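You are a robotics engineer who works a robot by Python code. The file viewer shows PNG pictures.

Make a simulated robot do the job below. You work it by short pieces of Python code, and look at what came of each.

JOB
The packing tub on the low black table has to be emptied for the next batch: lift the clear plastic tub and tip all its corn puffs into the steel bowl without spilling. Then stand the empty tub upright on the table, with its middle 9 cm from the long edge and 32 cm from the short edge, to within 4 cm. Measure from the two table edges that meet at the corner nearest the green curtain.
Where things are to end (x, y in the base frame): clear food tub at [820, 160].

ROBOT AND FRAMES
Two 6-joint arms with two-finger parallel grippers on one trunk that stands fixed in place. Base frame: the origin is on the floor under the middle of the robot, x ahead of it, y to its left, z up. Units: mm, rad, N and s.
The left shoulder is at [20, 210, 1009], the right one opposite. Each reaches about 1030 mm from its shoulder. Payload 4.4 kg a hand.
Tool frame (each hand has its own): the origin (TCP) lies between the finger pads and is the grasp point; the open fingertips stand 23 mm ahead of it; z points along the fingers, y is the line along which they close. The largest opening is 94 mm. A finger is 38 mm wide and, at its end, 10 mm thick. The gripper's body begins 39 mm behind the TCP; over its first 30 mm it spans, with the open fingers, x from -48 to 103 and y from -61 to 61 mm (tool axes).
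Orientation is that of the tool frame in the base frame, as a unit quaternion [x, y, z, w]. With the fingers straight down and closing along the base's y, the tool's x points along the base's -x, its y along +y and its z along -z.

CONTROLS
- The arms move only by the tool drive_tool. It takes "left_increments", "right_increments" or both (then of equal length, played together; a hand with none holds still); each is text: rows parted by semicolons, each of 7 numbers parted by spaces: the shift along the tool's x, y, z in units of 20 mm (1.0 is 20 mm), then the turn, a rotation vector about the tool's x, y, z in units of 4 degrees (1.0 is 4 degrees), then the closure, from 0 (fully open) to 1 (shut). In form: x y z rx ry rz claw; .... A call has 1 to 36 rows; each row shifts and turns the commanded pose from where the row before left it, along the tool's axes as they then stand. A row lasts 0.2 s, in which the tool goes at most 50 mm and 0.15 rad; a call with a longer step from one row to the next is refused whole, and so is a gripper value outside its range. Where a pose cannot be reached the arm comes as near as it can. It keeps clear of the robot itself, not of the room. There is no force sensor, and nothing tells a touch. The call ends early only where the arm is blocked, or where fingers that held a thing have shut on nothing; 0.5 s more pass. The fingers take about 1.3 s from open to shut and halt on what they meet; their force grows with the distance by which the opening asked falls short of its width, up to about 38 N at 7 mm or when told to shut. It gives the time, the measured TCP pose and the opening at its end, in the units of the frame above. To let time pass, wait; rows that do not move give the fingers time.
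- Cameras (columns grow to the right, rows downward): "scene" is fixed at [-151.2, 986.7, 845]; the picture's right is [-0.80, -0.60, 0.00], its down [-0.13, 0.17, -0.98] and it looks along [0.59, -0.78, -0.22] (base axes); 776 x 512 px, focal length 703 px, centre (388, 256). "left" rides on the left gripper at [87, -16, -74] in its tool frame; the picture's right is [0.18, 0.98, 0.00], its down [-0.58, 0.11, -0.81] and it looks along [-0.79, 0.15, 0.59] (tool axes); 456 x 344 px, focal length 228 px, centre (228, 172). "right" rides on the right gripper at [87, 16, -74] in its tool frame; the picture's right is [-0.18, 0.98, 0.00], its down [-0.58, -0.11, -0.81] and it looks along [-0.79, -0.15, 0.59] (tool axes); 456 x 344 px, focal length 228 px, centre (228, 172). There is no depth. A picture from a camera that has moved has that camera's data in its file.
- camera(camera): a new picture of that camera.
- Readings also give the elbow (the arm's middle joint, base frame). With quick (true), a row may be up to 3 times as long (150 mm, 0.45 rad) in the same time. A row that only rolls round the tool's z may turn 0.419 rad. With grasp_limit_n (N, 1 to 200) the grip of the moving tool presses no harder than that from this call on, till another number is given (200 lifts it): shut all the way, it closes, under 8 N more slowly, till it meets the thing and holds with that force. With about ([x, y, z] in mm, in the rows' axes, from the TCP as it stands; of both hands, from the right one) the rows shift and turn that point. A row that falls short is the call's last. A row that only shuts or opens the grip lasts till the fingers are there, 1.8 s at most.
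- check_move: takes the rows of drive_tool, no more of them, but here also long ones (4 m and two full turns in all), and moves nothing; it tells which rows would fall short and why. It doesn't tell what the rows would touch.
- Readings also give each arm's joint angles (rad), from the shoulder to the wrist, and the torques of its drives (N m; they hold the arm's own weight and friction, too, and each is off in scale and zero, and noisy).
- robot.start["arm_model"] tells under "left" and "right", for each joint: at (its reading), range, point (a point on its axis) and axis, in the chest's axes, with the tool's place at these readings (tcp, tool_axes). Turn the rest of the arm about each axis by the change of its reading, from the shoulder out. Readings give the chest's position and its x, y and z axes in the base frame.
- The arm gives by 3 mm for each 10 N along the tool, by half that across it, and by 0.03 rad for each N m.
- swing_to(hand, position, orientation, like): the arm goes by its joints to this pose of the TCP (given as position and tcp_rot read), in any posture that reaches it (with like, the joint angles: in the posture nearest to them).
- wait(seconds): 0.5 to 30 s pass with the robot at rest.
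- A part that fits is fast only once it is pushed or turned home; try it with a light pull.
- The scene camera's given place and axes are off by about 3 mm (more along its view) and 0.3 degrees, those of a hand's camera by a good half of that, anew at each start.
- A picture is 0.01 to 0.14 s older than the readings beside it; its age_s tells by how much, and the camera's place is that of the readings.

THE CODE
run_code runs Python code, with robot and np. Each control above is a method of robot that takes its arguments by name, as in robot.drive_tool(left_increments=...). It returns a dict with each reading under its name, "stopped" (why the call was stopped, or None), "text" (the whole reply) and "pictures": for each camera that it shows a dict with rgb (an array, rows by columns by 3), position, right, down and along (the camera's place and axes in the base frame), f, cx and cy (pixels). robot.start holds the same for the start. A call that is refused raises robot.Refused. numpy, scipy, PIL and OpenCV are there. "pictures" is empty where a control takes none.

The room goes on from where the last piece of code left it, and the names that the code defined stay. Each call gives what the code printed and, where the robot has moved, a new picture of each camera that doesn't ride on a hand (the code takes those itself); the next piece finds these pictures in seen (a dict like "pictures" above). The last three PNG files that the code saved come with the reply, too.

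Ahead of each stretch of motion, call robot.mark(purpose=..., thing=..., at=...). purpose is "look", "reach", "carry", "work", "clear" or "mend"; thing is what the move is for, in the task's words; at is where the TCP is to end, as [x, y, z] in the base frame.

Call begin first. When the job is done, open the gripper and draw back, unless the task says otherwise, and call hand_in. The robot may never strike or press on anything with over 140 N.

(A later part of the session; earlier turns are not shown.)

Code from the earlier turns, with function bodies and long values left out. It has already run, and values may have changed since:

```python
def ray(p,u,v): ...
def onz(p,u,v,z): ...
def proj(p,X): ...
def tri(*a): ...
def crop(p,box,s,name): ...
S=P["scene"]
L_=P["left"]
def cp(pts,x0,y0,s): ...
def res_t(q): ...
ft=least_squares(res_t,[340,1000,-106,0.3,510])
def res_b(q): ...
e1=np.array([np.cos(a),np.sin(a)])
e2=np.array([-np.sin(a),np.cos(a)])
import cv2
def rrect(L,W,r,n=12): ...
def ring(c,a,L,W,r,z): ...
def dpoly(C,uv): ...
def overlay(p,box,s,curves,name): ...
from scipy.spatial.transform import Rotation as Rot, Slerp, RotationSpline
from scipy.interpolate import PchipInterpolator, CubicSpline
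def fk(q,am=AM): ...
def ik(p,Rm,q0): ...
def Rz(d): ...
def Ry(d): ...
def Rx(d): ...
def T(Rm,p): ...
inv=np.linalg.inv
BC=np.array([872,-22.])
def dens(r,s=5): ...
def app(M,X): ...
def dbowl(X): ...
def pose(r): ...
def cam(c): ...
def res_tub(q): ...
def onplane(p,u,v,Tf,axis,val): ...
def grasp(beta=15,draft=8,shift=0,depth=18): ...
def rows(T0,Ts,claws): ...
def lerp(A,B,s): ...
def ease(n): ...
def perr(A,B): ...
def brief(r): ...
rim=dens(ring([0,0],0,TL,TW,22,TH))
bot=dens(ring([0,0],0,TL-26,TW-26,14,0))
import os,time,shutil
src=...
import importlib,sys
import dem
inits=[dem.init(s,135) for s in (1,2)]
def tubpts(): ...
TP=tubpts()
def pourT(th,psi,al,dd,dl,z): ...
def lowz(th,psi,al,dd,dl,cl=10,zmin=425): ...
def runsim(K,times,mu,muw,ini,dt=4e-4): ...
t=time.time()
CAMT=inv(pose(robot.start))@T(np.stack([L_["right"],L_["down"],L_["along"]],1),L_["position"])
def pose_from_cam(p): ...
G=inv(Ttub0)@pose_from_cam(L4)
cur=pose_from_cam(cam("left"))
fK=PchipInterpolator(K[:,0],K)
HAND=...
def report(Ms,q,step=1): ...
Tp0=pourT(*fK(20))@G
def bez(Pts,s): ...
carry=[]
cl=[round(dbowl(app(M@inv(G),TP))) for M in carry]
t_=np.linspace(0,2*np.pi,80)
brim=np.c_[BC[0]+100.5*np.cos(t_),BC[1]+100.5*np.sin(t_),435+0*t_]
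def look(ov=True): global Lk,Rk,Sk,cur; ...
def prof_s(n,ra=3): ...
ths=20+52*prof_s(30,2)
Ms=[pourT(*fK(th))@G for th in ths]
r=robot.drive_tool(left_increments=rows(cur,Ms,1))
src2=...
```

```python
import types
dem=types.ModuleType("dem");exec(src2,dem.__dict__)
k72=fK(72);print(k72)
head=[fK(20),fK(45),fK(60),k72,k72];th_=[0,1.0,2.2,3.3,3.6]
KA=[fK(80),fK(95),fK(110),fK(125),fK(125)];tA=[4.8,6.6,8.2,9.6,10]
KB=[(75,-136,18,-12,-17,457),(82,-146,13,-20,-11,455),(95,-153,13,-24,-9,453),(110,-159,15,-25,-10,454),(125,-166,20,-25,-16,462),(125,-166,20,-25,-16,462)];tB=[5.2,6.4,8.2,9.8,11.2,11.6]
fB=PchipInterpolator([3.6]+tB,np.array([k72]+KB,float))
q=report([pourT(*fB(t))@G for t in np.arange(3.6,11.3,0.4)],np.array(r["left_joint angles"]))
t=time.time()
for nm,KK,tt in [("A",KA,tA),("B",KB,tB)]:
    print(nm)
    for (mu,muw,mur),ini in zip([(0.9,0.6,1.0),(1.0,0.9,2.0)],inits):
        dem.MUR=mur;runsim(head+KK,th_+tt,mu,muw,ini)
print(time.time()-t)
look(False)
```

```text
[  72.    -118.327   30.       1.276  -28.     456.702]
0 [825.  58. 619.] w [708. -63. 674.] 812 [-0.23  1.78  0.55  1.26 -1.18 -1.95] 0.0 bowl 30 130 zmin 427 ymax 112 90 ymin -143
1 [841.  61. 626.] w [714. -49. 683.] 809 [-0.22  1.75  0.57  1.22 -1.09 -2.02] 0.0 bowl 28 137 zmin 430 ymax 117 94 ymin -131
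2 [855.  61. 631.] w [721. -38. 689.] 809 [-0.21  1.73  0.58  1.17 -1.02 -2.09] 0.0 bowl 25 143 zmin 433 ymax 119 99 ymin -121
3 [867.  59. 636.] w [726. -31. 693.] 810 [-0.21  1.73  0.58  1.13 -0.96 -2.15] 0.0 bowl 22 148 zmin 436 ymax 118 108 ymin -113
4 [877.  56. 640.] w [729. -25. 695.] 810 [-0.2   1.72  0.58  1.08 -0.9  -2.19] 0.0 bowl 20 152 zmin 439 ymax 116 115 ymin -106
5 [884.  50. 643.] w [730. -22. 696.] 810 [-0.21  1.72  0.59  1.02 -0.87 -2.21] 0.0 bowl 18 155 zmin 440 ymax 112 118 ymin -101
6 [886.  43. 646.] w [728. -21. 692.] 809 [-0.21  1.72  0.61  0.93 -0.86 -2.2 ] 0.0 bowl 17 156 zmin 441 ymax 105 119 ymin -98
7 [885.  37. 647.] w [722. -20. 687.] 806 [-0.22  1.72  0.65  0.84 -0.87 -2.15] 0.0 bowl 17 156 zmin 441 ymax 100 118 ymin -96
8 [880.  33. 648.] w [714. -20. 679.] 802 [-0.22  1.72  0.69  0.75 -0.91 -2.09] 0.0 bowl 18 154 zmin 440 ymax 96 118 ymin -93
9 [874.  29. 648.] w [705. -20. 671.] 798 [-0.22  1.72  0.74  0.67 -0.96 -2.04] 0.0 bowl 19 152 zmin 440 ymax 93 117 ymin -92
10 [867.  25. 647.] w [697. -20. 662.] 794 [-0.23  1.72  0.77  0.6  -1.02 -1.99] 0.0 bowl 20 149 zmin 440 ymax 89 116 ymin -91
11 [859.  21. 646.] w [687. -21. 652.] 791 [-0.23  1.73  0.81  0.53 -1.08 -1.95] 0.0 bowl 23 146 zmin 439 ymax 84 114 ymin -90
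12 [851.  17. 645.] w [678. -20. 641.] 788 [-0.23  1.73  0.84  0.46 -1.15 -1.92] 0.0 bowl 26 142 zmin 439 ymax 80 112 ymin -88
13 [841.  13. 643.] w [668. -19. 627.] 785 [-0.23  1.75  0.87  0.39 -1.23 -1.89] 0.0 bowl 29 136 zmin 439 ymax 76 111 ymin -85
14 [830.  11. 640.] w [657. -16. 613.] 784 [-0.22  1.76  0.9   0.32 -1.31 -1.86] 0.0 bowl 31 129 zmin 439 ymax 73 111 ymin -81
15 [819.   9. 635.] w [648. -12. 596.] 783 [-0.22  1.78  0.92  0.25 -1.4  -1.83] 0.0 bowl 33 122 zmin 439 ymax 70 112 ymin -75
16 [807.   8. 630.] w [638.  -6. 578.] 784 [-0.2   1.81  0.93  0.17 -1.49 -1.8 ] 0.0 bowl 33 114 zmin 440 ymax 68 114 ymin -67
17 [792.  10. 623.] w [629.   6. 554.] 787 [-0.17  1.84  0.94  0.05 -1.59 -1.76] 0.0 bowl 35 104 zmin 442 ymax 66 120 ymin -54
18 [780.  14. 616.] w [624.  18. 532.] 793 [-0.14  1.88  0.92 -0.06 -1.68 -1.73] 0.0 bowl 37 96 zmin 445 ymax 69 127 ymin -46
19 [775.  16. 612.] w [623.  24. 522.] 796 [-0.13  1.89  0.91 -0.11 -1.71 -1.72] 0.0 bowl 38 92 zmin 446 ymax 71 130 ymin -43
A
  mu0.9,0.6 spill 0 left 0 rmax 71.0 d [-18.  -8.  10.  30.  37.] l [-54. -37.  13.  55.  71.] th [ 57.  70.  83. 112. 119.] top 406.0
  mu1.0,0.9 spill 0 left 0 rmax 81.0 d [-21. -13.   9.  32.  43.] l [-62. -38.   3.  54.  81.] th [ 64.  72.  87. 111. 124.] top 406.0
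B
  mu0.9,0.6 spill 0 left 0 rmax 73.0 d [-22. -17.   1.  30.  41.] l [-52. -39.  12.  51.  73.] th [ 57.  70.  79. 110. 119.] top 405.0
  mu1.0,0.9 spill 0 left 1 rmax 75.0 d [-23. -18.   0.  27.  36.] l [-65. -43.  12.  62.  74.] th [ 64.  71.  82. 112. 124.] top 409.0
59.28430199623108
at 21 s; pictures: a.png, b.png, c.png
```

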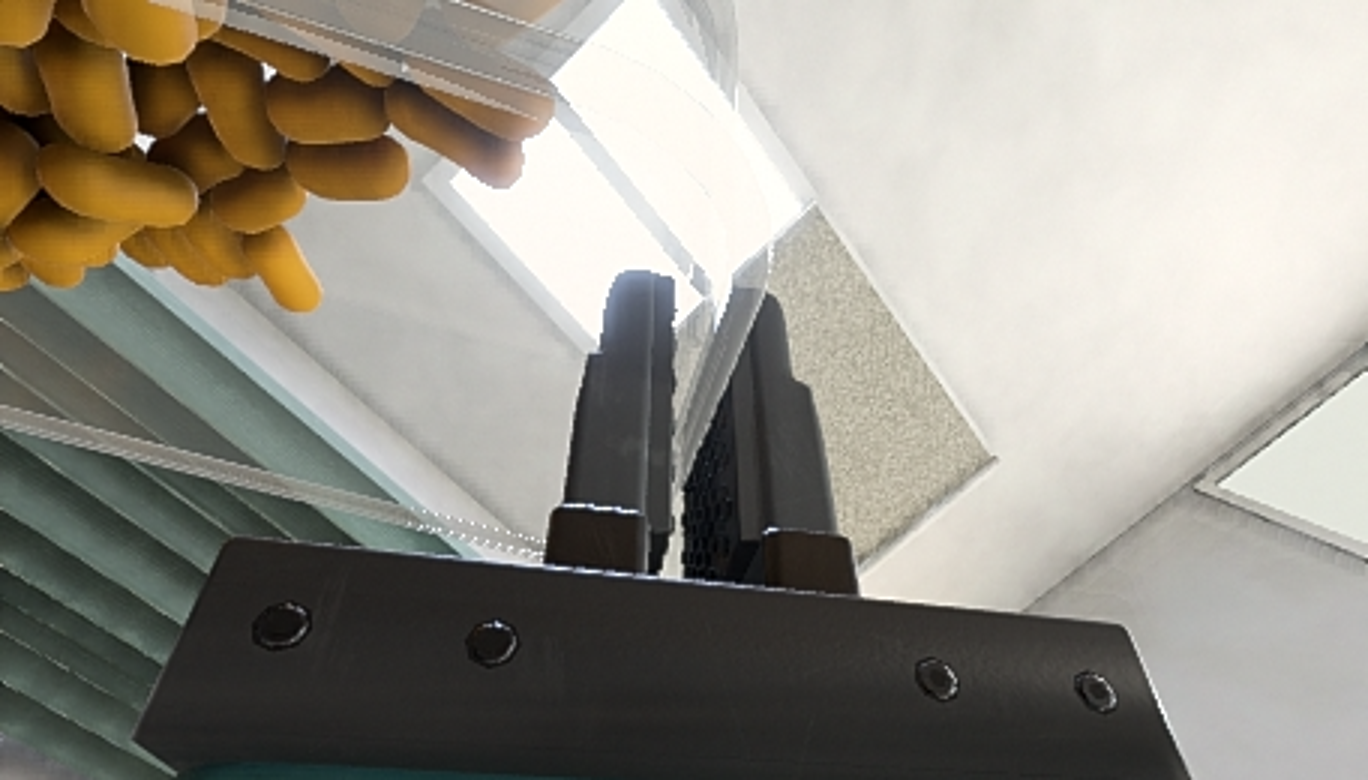

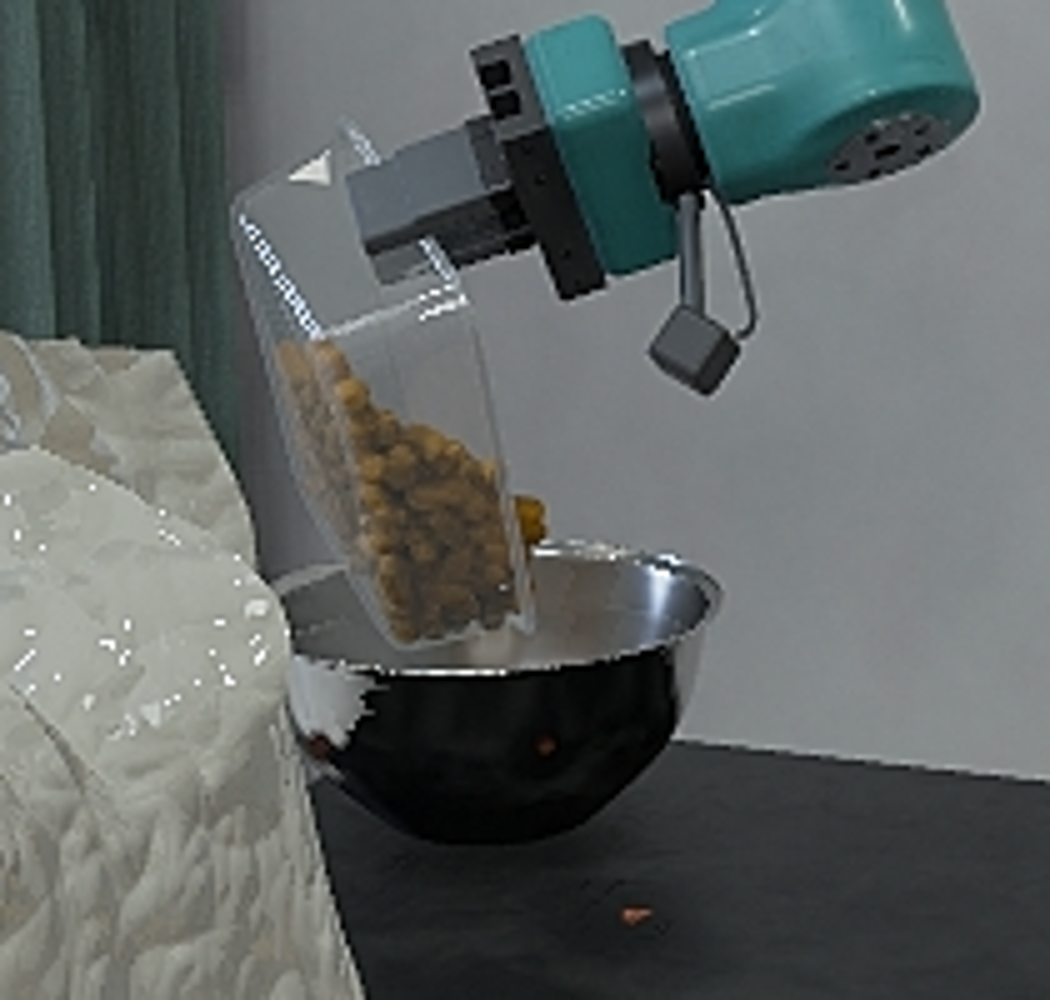

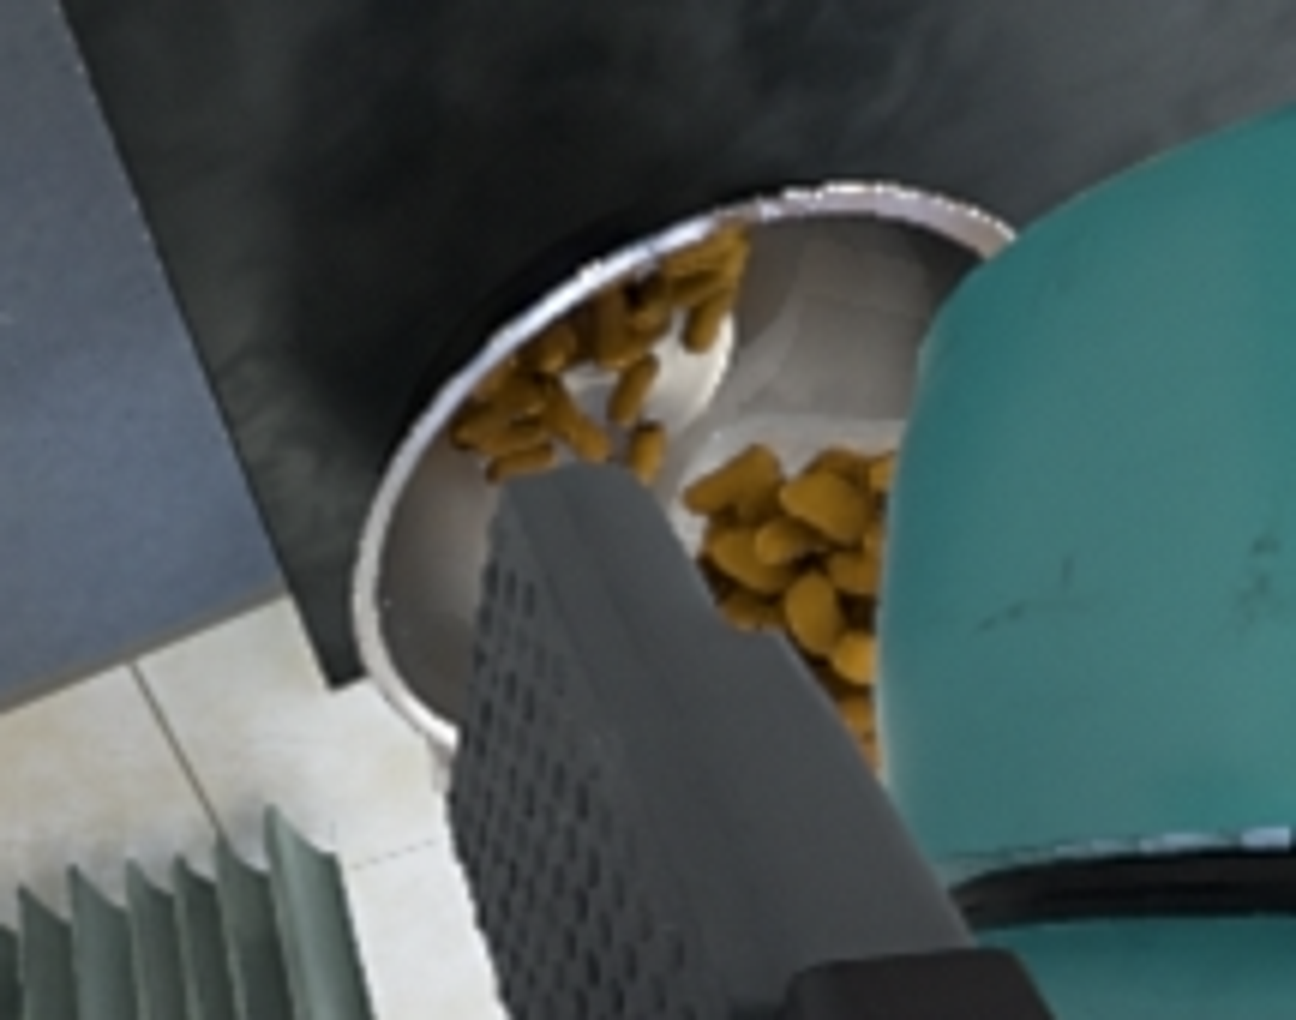

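```python
K2=np.array([k72,(78,-129,25,-8,-27,456),(86,-139,22,-15,-24,454),(97,-148,22,-19,-22,454),(110,-157,22,-22,-22,458),(125,-168,22,-22,-22,467),(134,-176,22,-22,-22,476)],float)
fK2=PchipInterpolator(K2[:,0],K2)
n=26;s=np.arange(1,n+1)/n
ths=72+28*(0.6*s+0.4*s**2)
Ms=[pourT(*fK2(th))@G for th in ths]
cl=[round(dbowl(app(M@inv(G),TP))) for M in Ms];print(cl);assert min(cl)>=15
ck=robot.check_move(left_increments=rows(cur,Ms,1))["text"];print(ck);assert "every row" in ck
robot.mark(purpose="work",thing="corn puffs into the steel bowl",at=Ms[-1][:3,3].round().tolist())
r=robot.drive_tool(left_increments=rows(cur,Ms,1));brief(r)
look(False);print(perr(Ms[-1],cur))
```

```text
[30, 29, 29, 28, 28, 27, 26, 26, 25, 24, 23, 23, 22, 22, 21, 21, 21, 21, 21, 22, 22, 23, 23, 24, 25, 26]
every row is in reach
None 26.8 [828.8, 22.8, 633.5] 6.5 [-0.229, 1.773, 0.0, 0.857, 0.44, -1.304, -1.765] [-13.28, -44.26, 0.79, -11.7, -0.79, -1.68, 0.23]
(array([-0.2,  0.6,  0.8]), array([0.23, 0.02, 0.16]))
at 27 s; pictures: scene, a.png, b.png, c.png
```

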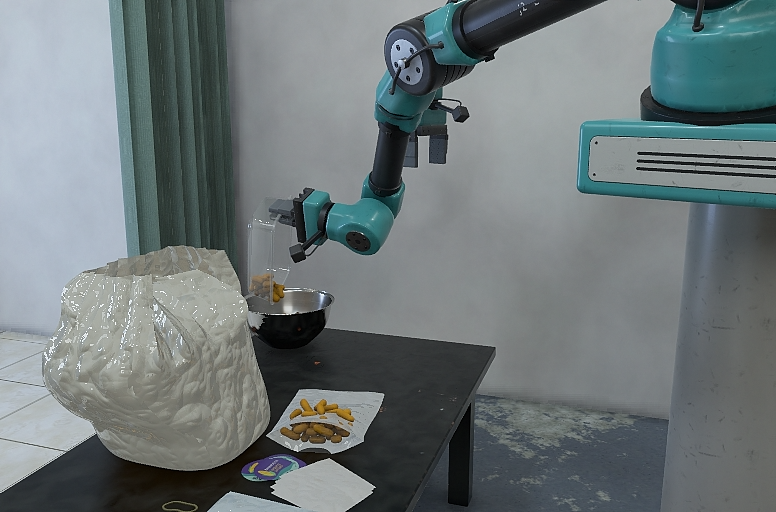

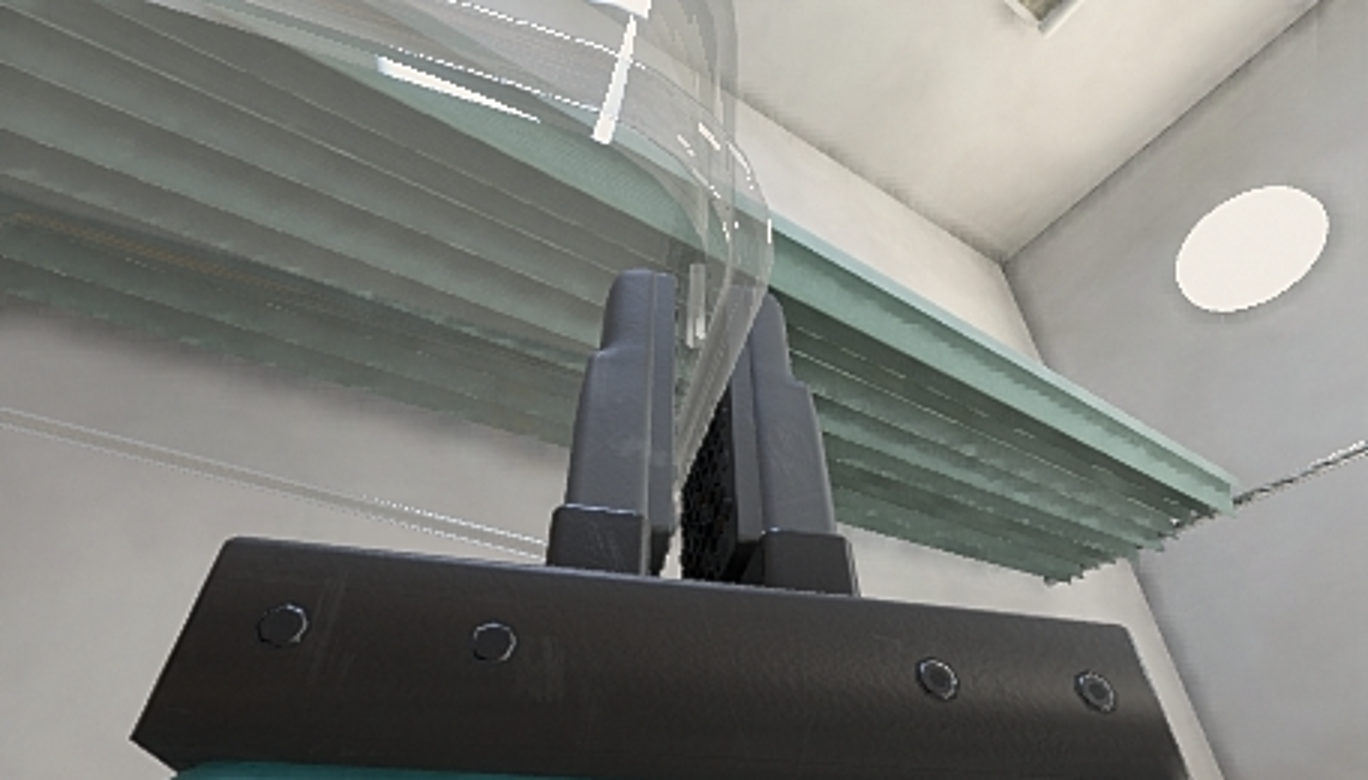

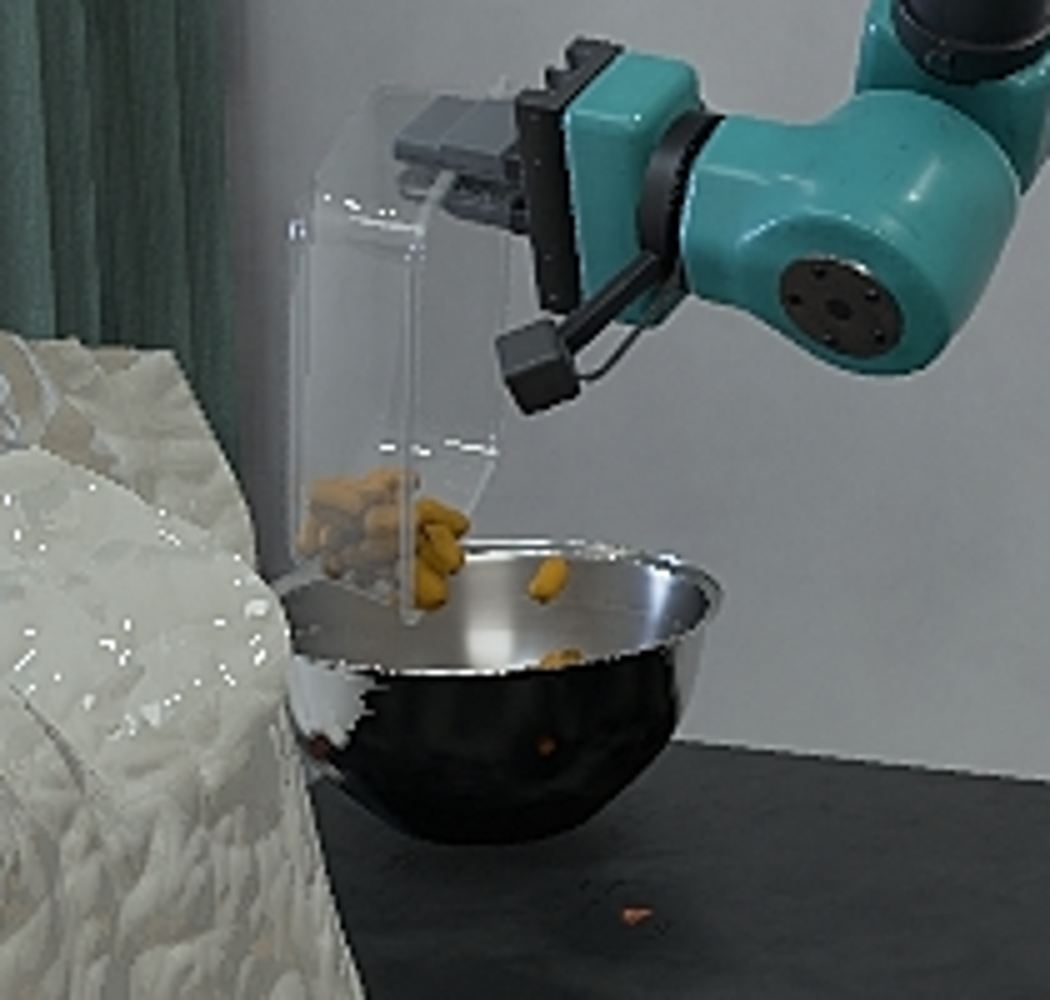

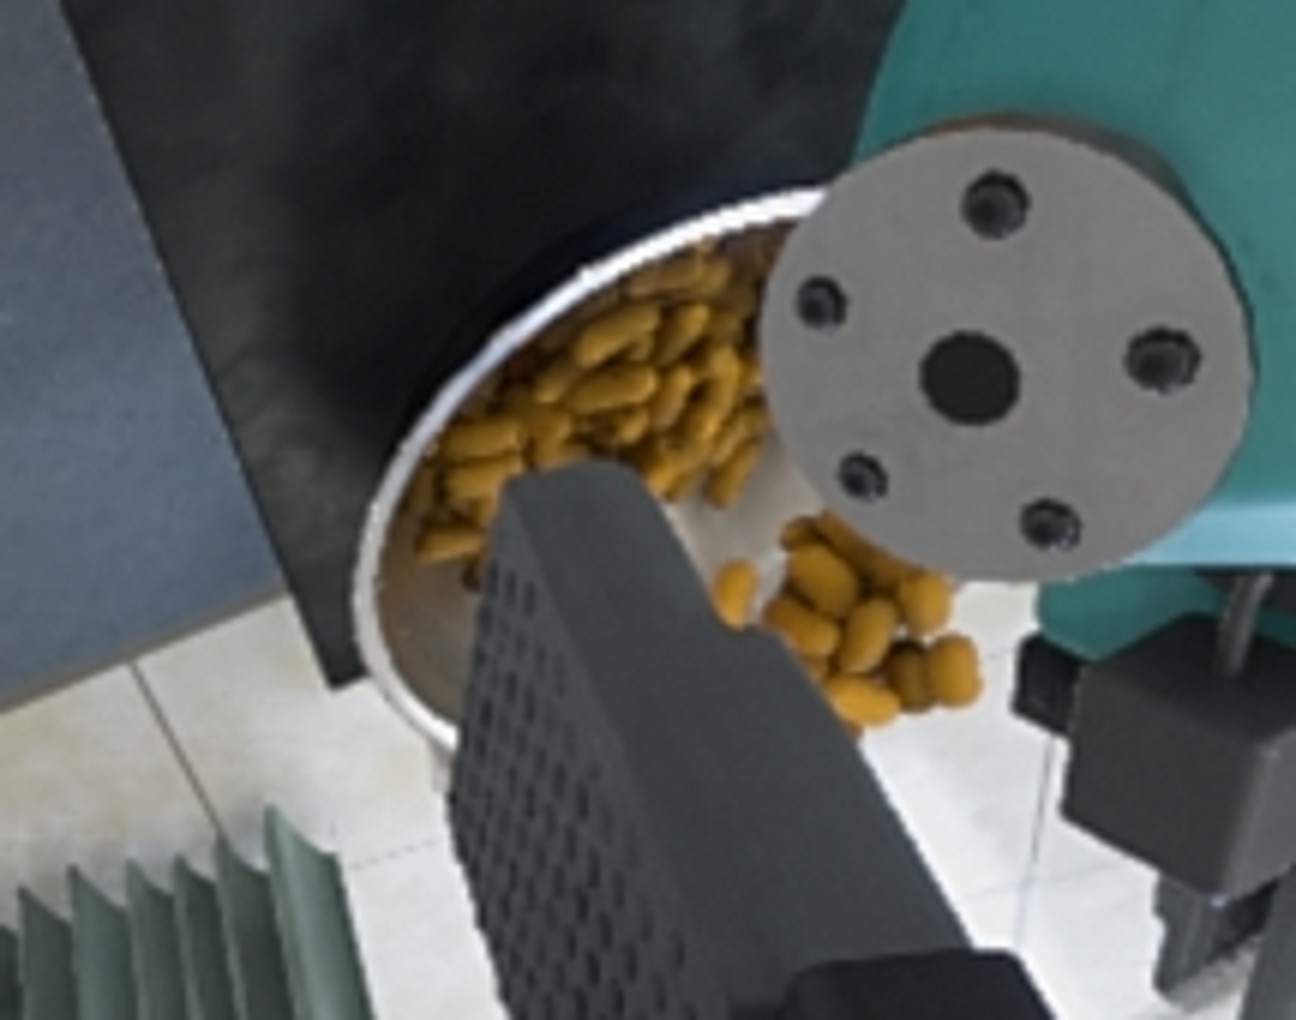

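```python
cur=pose_from_cam(cam("left"))
K3=np.array([fK2(100),(112,-158,22,-27,-24,458),(126,-168,22,-30,-25,466),(135,-176,22,-30,-25,476)],float)
fK3=PchipInterpolator(K3[:,0],K3)
ths=100+26*prof_s(17,2)
Ms=[pourT(*fK3(th))@G for th in ths]
q=report(Ms,np.array(r["left_joint angles"]),4)
ck=robot.check_move(left_increments=rows(cur,Ms,1))["text"];print(ck);assert "every row" in ck
robot.mark(purpose="work",thing="corn puffs into the steel bowl",at=Ms[-1][:3,3].round().tolist())
r=robot.drive_tool(left_increments=rows(cur,Ms,1));brief(r)
look(False);print(perr(Ms[-1],cur))
```

```text
0 [827.  22. 634.] w [657. -21. 610.] 786 [-0.23  1.78  0.86  0.42 -1.32 -1.75] 0.0 bowl 27 123 zmin 434 ymax 84 112 ymin -94
4 [817.  17. 630.] w [648. -12. 587.] 788 [-0.21  1.8   0.88  0.28 -1.42 -1.72] 0.0 bowl 33 112 zmin 436 ymax 77 115 ymin -80
8 [805.  15. 625.] w [639.   1. 564.] 791 [-0.18  1.84  0.9   0.13 -1.53 -1.69] 0.0 bowl 38 102 zmin 439 ymax 72 119 ymin -64
12 [792.  15. 618.] w [634.  16. 540.] 797 [-0.15  1.87  0.89 -0.02 -1.62 -1.68] 0.0 bowl 41 93 zmin 444 ymax 69 125 ymin -48
16 [781.  17. 612.] w [632.  32. 519.] 804 [-0.11  1.91  0.87 -0.16 -1.7  -1.67] 0.0 bowl 42 85 zmin 449 ymax 71 134 ymin -42
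every row is in reach
None 32.8 [782.5, 15.5, 613.7] 6.5 [-0.115, 1.908, 0.0, 0.869, -0.162, -1.698, -1.665] [-11.5, -40.79, 0.79, -10.47, -0.62, -1.41, 0.06]
(array([-1.7,  0.3,  3.1]), array([ 0.  , -0.1 , -0.19]))
at 33 s; pictures: scene, a.png, b.png, c.png
```

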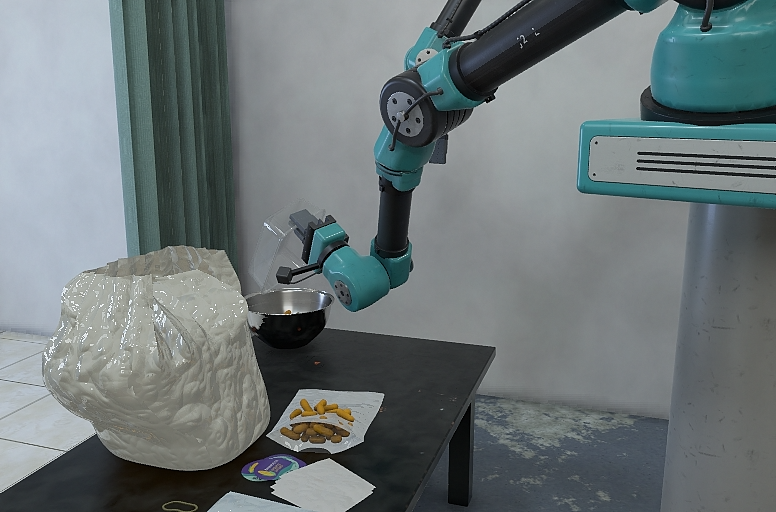

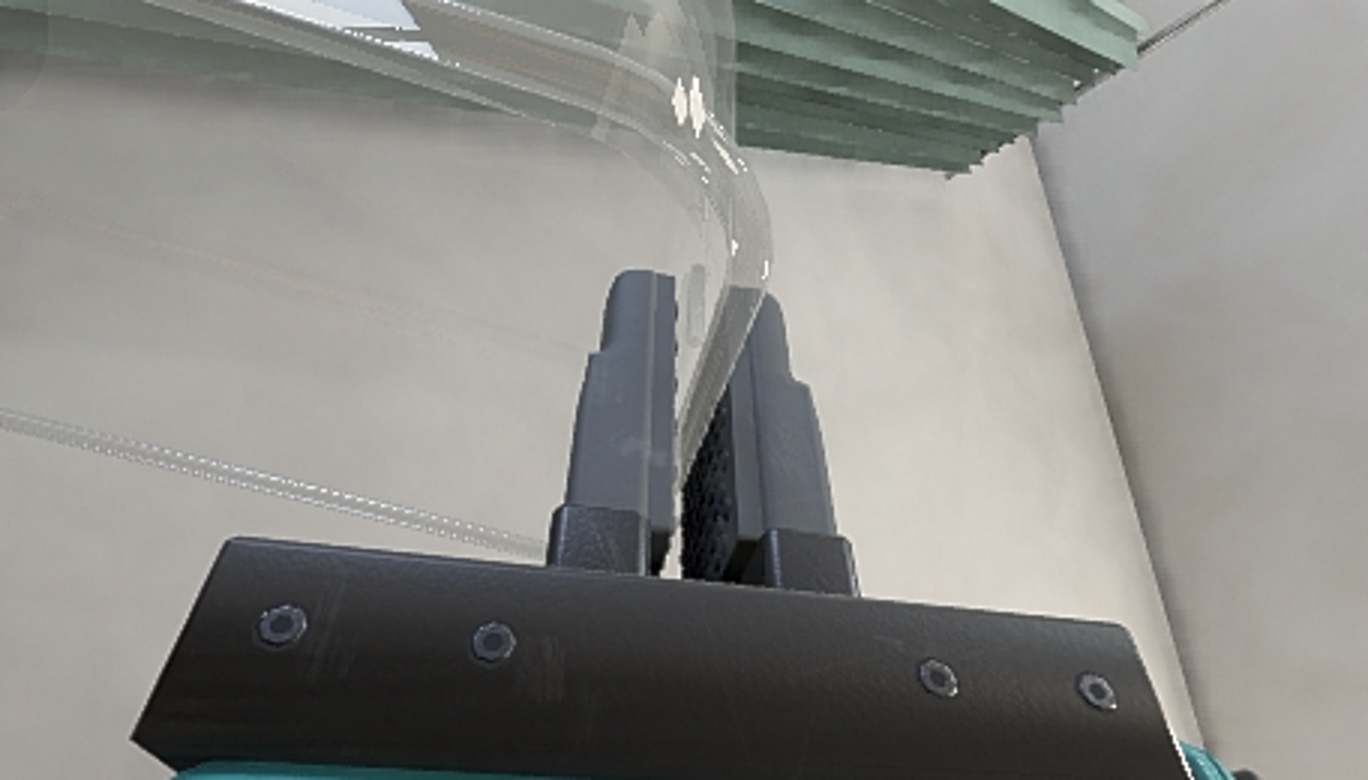

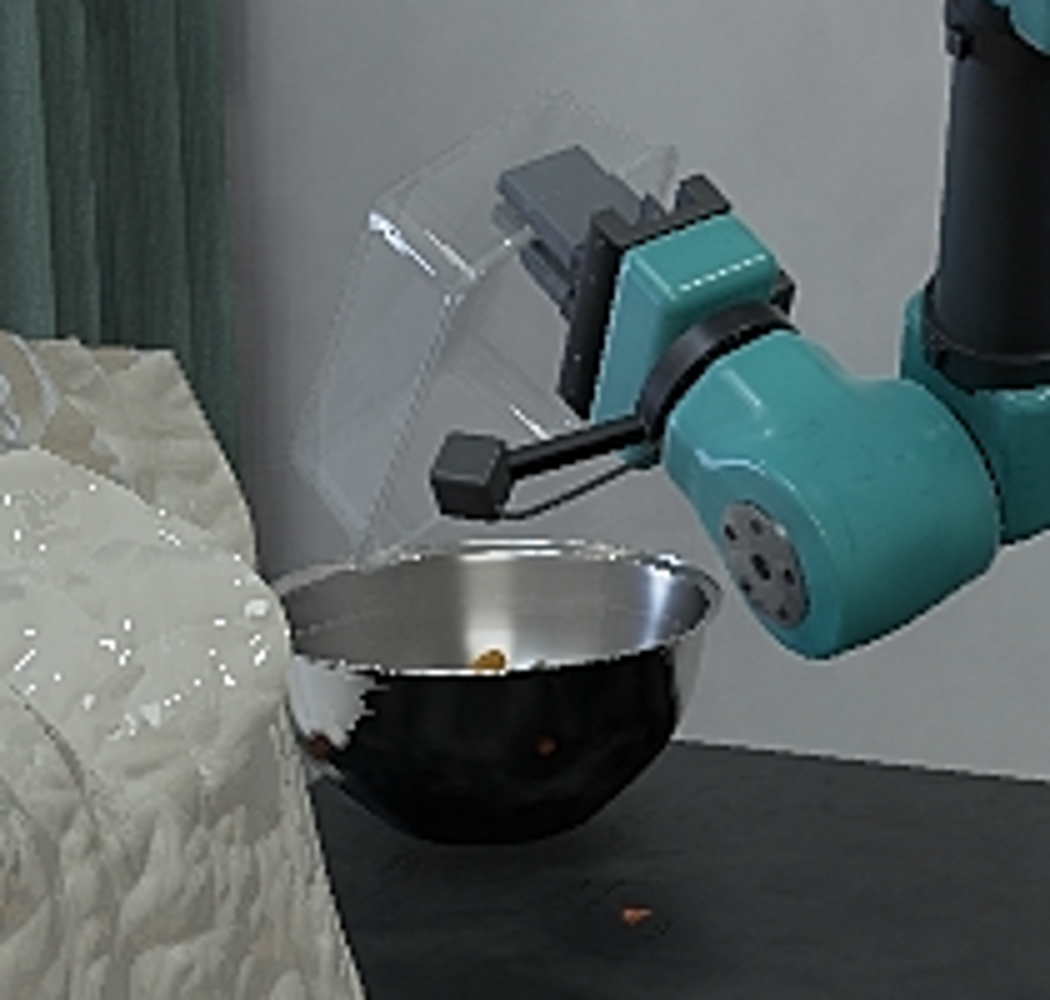

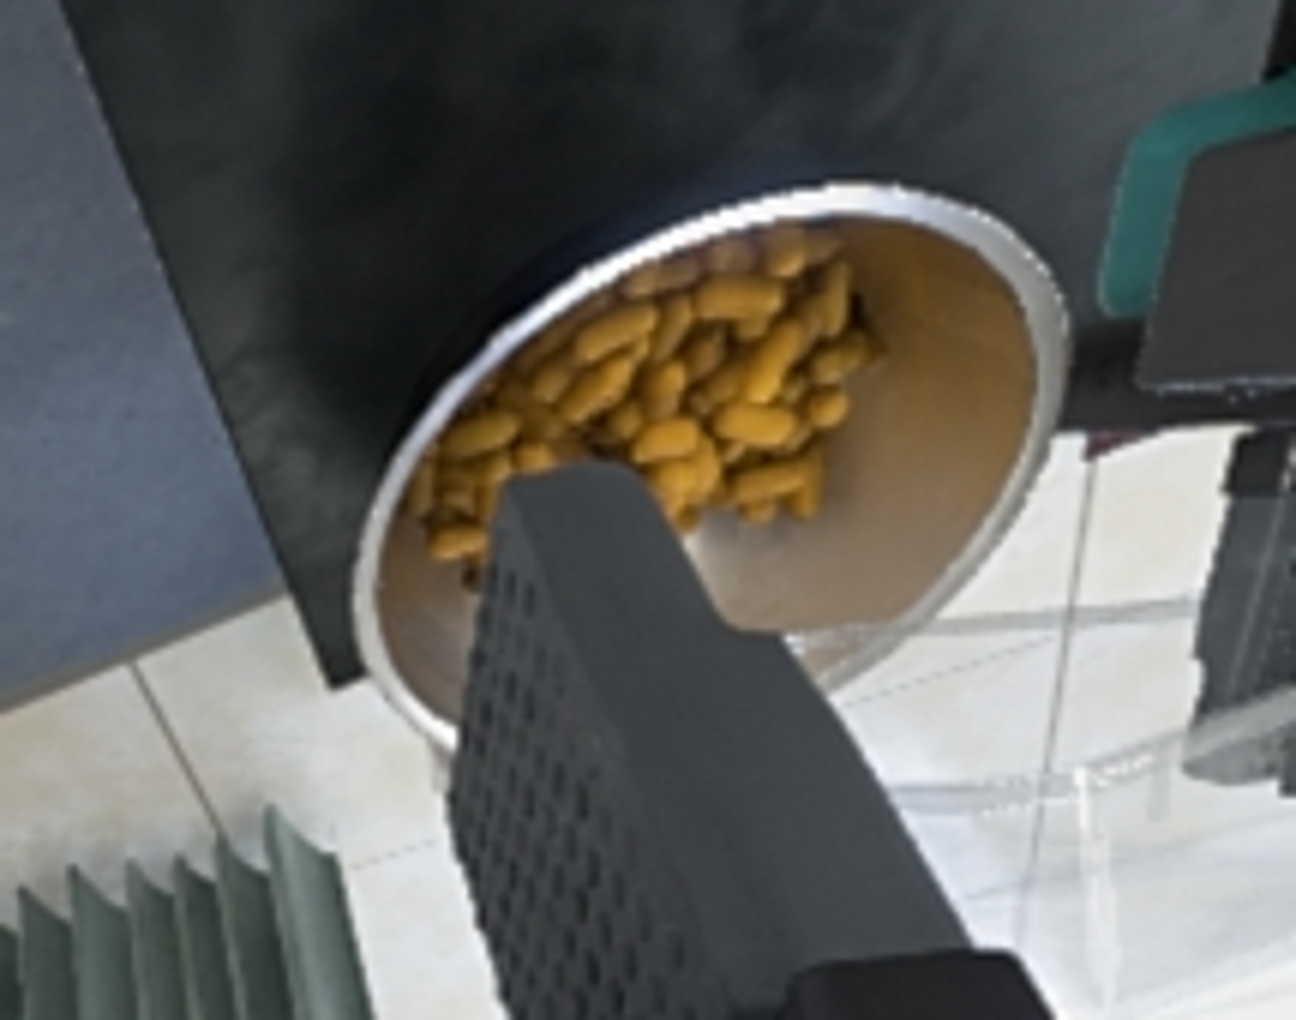

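```python
from scipy.spatial import cKDTree
silS=np.array(cp([(50,500),(115,380),(125,240),(210,165),(320,130),(560,62),(700,70),(780,80),(845,230),(872,320),(915,550),(962,720),(950,810),(860,900),(700,962),(500,950),(330,890),(245,770),(100,680),(50,590)],30,230,4),np.float32)
silL=np.array([(170,-600),(169,0),(171,33),(165,48),(164,62),(169,80),(186,99),(189,115),(203,132),(272,137),(340,120),(385,105),(419,30),(425,0),(425,-600)],np.float32)
Mc=Tp0@CAMT;Lp=dict(position=Mc[:3,3],right=Mc[:3,0],down=Mc[:3,1],along=Mc[:3,2],f=228.2,cx=228,cy=172)
g=np.stack(np.meshgrid(np.arange(560,960,5.),np.arange(150,420,5.),np.arange(345,720,5.),indexing='ij'),-1).reshape(-1,3)
def inside(p,sil,X):
    m=np.zeros((1400,1000),np.uint8);cv2.fillPoly(m,[(sil+[0,700]).astype(np.int32)],1)
    uv=(proj(p,X)+[0,700]).astype(int);return m[np.clip(uv[:,1],0,1399),np.clip(uv[:,0],0,999)]>0
hull=g[inside(S,silS,g)&inside(L_,silL,g)]
free=np.array([(260,0),(396,0),(398,35),(410,73),(433,120),(456,178),(456,200),(290,190)],np.float32)
fr=((hull-Lp["position"])@Lp["along"]>1)&inside(Lp,free,hull);hull=hull[~fr]
for z in (360,400,450,500,550,600,650):
    h=hull[np.abs(hull[:,2]-z)<3]
    print(z,[(x,int(h[np.abs(h[:,0]-x)<3][:,1].min())) for x in range(620,940,40) if (np.abs(h[:,0]-x)<3).any()])
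HT=cKDTree(hull)
for hd in (0,4,8,12):
  for c in ([820,160],[816,156],[814,152]):
    o=[]
    for z in (340,365,385,410,440):
        X=app(T(Rz(hd),c+[z]),TP);o.append((round(dbowl(X)),round(HT.query(X)[0].min())))
    B=app(T(Rz(hd),c+[340]),bot)
    print(hd,c,o,"overhang",((B[:,:2]-ft.x[1:3])@e1).max().round(),"edges",(-(c-ft.x[1:3])@e1).round(),((c-ft.x[1:3])@e2).round())
```

```text
360 [(620, 275), (660, 245), (700, 245), (740, 245), (780, 245), (820, 235), (860, 235)]
400 [(620, 280), (660, 255), (700, 250), (740, 250), (780, 245), (820, 235)]
450 [(620, 295), (660, 265), (700, 255), (740, 260), (780, 245), (820, 350)]
500 [(620, 305), (660, 270), (700, 265), (740, 260), (780, 260), (820, 370)]
550 [(620, 315), (660, 285), (700, 275), (740, 265), (780, 290), (820, 380)]
600 [(620, 330), (660, 305), (700, 275), (740, 290), (780, 310)]
650 [(620, 395), (660, 410)]
0 [820, 160] [(27, 8), (22, 13), (16, 17), (26, 21), (30, 25)] overhang 12.0 edges 87.0 309.0
0 [816, 156] [(23, 12), (18, 17), (12, 20), (22, 24), (26, 29)] overhang 7.0 edges 92.0 307.0
0 [814, 152] [(20, 16), (14, 21), (8, 24), (18, 28), (22, 33)] overhang 4.0 edges 95.0 303.0
4 [820, 160] [(30, 7), (24, 13), (19, 18), (29, 23), (33, 28)] overhang 10.0 edges 87.0 309.0
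4 [816, 156] [(27, 10), (22, 17), (16, 21), (25, 26), (29, 31)] overhang 5.0 edges 92.0 307.0
4 [814, 152] [(23, 14), (18, 21), (12, 24), (21, 30), (25, 35)] overhang 2.0 edges 95.0 303.0
8 [820, 160] [(32, 5), (26, 11), (22, 17), (31, 22), (35, 30)] overhang 9.0 edges 87.0 309.0
8 [816, 156] [(29, 8), (24, 15), (18, 20), (28, 25), (32, 33)] overhang 4.0 edges 92.0 307.0
8 [814, 152] [(26, 12), (21, 18), (15, 24), (24, 28), (28, 37)] overhang 1.0 edges 95.0 303.0
12 [820, 160] [(34, 3), (27, 9), (23, 14), (33, 21), (36, 31)] overhang 7.0 edges 87.0 309.0
12 [816, 156] [(31, 6), (25, 11), (20, 17), (29, 23), (33, 34)] overhang 2.0 edges 92.0 307.0
12 [814, 152] [(28, 9), (22, 14), (16, 20), (26, 27), (30, 37)] overhang -1.0 edges 95.0 303.0
at 33 s; pictures: none, as the robot has not moved
```

```python
cur=pose_from_cam(cam("left"))
Tend=T(Rz(8),[812,157,340]);Mend=Tend@G
Mpre=T(np.eye(3),[0,3,28])@Mend
def wr(M):return M[:3,3]-177*M[:3,2]
def path_ret(s):
    u=min(1,s/0.86);u=1-(1-u)**1.5
    M=lerp(cur,Mpre,u)
    w=bez([wr(cur),wr(cur)+[-10,5,130],wr(Mpre)+[-25,-10,215],wr(Mpre)+[0,8,130],wr(Mpre)],s)
    M[:3,3]=w+177*M[:3,2];return M
ss=np.linspace(0,1,400);PM=[path_ret(s) for s in ss]
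cost=np.r_[0,np.cumsum([np.hypot(np.linalg.norm(a[:3,3]-b[:3,3])/24,Rot.from_matrix(a[:3,:3].T@b[:3,:3]).magnitude()/0.125) for a,b in zip(PM[:-1],PM[1:])])]
print(cost[-1]);n=int(np.ceil(cost[-1]))+2
ret=[path_ret(np.interp(c*cost[-1],cost,ss)) for c in prof_s(n,3)]
q=report(ret,np.array(r["left_joint angles"]),1)
print([round(HT.query(app(M@inv(G),TP))[0].min()) for M in ret]);print([round(HT.query(app(M,HAND))[0].min()) for M in ret+[Mend]])
print(robot.check_move(left_increments=rows(cur,ret+[Mend],1))["text"])
```

```text
32.15490022452256
0 [783.  20. 617.] w [634.  31. 524.] 802 [-0.12  1.9   0.88 -0.14 -1.71 -1.64] 0.0 bowl 44 88 zmin 454 ymax 73 134 ymin -42
1 [783.  29. 624.] w [633.  31. 530.] 798 [-0.12  1.88  0.89 -0.09 -1.72 -1.61] 0.0 bowl 45 93 zmin 461 ymax 81 138 ymin -36
2 [783.  43. 632.] w [633.  32. 539.] 793 [-0.13  1.86  0.92 -0.01 -1.75 -1.55] 0.0 bowl 48 101 zmin 471 ymax 96 145 ymin -36
3 [782.  57. 640.] w [633.  32. 548.] 787 [-0.13  1.83  0.94  0.06 -1.77 -1.49] 0.0 bowl 53 109 zmin 480 ymax 112 152 ymin -39
4 [781.  71. 647.] w [633.  33. 558.] 781 [-0.13  1.81  0.96  0.14 -1.78 -1.43] 0.0 bowl 58 117 zmin 489 ymax 127 158 ymin -42
5 [779.  85. 653.] w [633.  34. 568.] 775 [-0.13  1.79  0.98  0.22 -1.78 -1.37] 0.0 bowl 65 125 zmin 498 ymax 142 164 ymin -44
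6 [777.  99. 658.] w [633.  36. 578.] 769 [-0.14  1.76  0.99  0.3  -1.79 -1.31] 0.0 bowl 72 133 zmin 506 ymax 157 168 ymin -45
7 [775. 113. 662.] w [634.  37. 588.] 764 [-0.14  1.74  1.01  0.39 -1.78 -1.24] 0.0 bowl 79 142 zmin 514 ymax 171 172 ymin -45
8 [772. 127. 665.] w [634.  39. 599.] 758 [-0.14  1.71  1.02  0.47 -1.77 -1.18] 0.0 bowl 87 150 zmin 522 ymax 184 175 ymin -44
9 [769. 140. 668.] w [635.  40. 609.] 753 [-0.13  1.69  1.04  0.55 -1.75 -1.12] 0.0 bowl 94 156 zmin 529 ymax 197 176 ymin -42
10 [766. 153. 669.] w [636.  42. 620.] 747 [-0.13  1.66  1.05  0.63 -1.73 -1.06] 0.0 bowl 101 158 zmin 536 ymax 208 185 ymin -39
11 [762. 165. 669.] w [638.  45. 631.] 742 [-0.13  1.64  1.06  0.72 -1.7  -1.  ] 0.0 bowl 108 159 zmin 542 ymax 218 197 ymin -36
12 [758. 176. 668.] w [639.  47. 642.] 738 [-0.12  1.62  1.07  0.8  -1.66 -0.94] 0.0 bowl 115 161 zmin 548 ymax 227 207 ymin -31
13 [753. 186. 666.] w [641.  50. 653.] 733 [-0.12  1.59  1.08  0.88 -1.62 -0.89] 0.0 bowl 122 162 zmin 553 ymax 234 216 ymin -25
14 [749. 195. 662.] w [643.  52. 664.] 730 [-0.11  1.57  1.09  0.96 -1.58 -0.84] 0.0 bowl 127 163 zmin 557 ymax 244 224 ymin -18
15 [744. 202. 658.] w [646.  55. 674.] 726 [-0.11  1.55  1.1   1.04 -1.53 -0.79] 0.0 bowl 132 164 zmin 560 ymax 257 229 ymin -9
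16 [739. 207. 653.] w [648.  58. 684.] 723 [-0.1   1.53  1.11  1.12 -1.47 -0.75] 0.0 bowl 137 164 zmin 558 ymax 268 236 ymin -9
17 [734. 211. 647.] w [651.  62. 693.] 721 [-0.09  1.51  1.11  1.2  -1.42 -0.71] 0.0 bowl 140 163 zmin 555 ymax 276 241 ymin -10
18 [729. 213. 640.] w [654.  65. 701.] 719 [-0.08  1.5   1.11  1.27 -1.36 -0.68] 0.0 bowl 142 161 zmin 552 ymax 282 244 ymin -9
19 [725. 213. 632.] w [657.  68. 708.] 718 [-0.07  1.48  1.12  1.35 -1.29 -0.65] 0.0 bowl 143 159 zmin 548 ymax 286 245 ymin -8
20 [721. 211. 624.] w [660.  72. 714.] 718 [-0.06  1.47  1.11  1.43 -1.23 -0.63] 0.0 bowl 143 157 zmin 543 ymax 287 244 ymin -5
21 [717. 208. 615.] w [663.  75. 719.] 718 [-0.05  1.46  1.11  1.5  -1.17 -0.61] 0.0 bowl 140 155 zmin 537 ymax 286 240 ymin -2
22 [714. 203. 605.] w [667.  78. 722.] 719 [-0.04  1.46  1.1   1.58 -1.11 -0.6 ] 0.0 bowl 132 153 zmin 531 ymax 282 235 ymin 2
23 [712. 196. 595.] w [670.  82. 723.] 721 [-0.03  1.46  1.1   1.66 -1.05 -0.59] 0.0 bowl 124 151 zmin 522 ymax 276 228 ymin 7
24 [710. 189. 585.] w [673.  85. 723.] 724 [-0.01  1.46  1.09  1.73 -0.99 -0.59] 0.0 bowl 114 148 zmin 513 ymax 268 220 ymin 12
25 [709. 181. 574.] w [676.  87. 720.] 727 [ 0.    1.47  1.07  1.81 -0.93 -0.6 ] 0.0 bowl 103 145 zmin 504 ymax 258 210 ymin 18
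26 [708. 172. 562.] w [680.  90. 716.] 731 [ 0.01  1.48  1.06  1.88 -0.88 -0.61] 0.0 bowl 91 141 zmin 494 ymax 248 200 ymin 25
27 [708. 163. 548.] w [683.  93. 709.] 737 [ 0.03  1.49  1.04  1.96 -0.83 -0.63] 0.0 bowl 78 135 zmin 483 ymax 247 193 ymin 21
28 [708. 154. 534.] w [686.  95. 699.] 743 [ 0.04  1.52  1.01  2.03 -0.78 -0.65] 0.0 bowl 63 127 zmin 471 ymax 245 191 ymin 15
29 [709. 146. 517.] w [688.  96. 685.] 751 [ 0.06  1.55  0.98  2.1  -0.74 -0.67] 0.0 bowl 49 117 zmin 456 ymax 242 188 ymin 11
30 [710. 140. 496.] w [691.  97. 667.] 761 [ 0.08  1.59  0.93  2.15 -0.71 -0.71] 0.0 bowl 38 101 zmin 438 ymax 240 186 ymin 8
31 [712. 140. 473.] w [693.  98. 644.] 773 [ 0.09  1.64  0.86  2.17 -0.72 -0.73] 0.0 bowl 35 79 zmin 415 ymax 240 186 ymin 8
32 [713. 139. 450.] w [694.  97. 621.] 785 [ 0.1   1.7   0.78  2.18 -0.72 -0.77] 0.0 bowl 25 56 zmin 391 ymax 239 185 ymin 7
33 [713. 139. 434.] w [694.  97. 605.] 794 [ 0.11  1.74  0.72  2.19 -0.73 -0.79] 0.0 bowl 23 42 zmin 376 ymax 239 184 ymin 7
34 [713. 138. 427.] w [694.  96. 597.] 798 [ 0.11  1.76  0.7   2.2  -0.73 -0.8 ] 0.0 bowl 26 35 zmin 368 ymax 238 184 ymin 6
[202, 195, 185, 175, 165, 155, 144, 135, 125, 116, 103, 90, 78, 66, 56, 47, 39, 35, 31, 26, 18, 11, 2, 0, 2, 6, 12, 17, 22, 28, 27, 22, 16, 12, 11]
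[128, 125, 119, 113, 107, 101, 97, 93, 91, 90, 90, 91, 92, 84, 73, 63, 55, 48, 45, 43, 38, 36, 39, 42, 50, 57, 65, 71, 79, 82, 78, 74, 70, 67, 67, 67]
every row is in reach
at 33 s; pictures: scene
```

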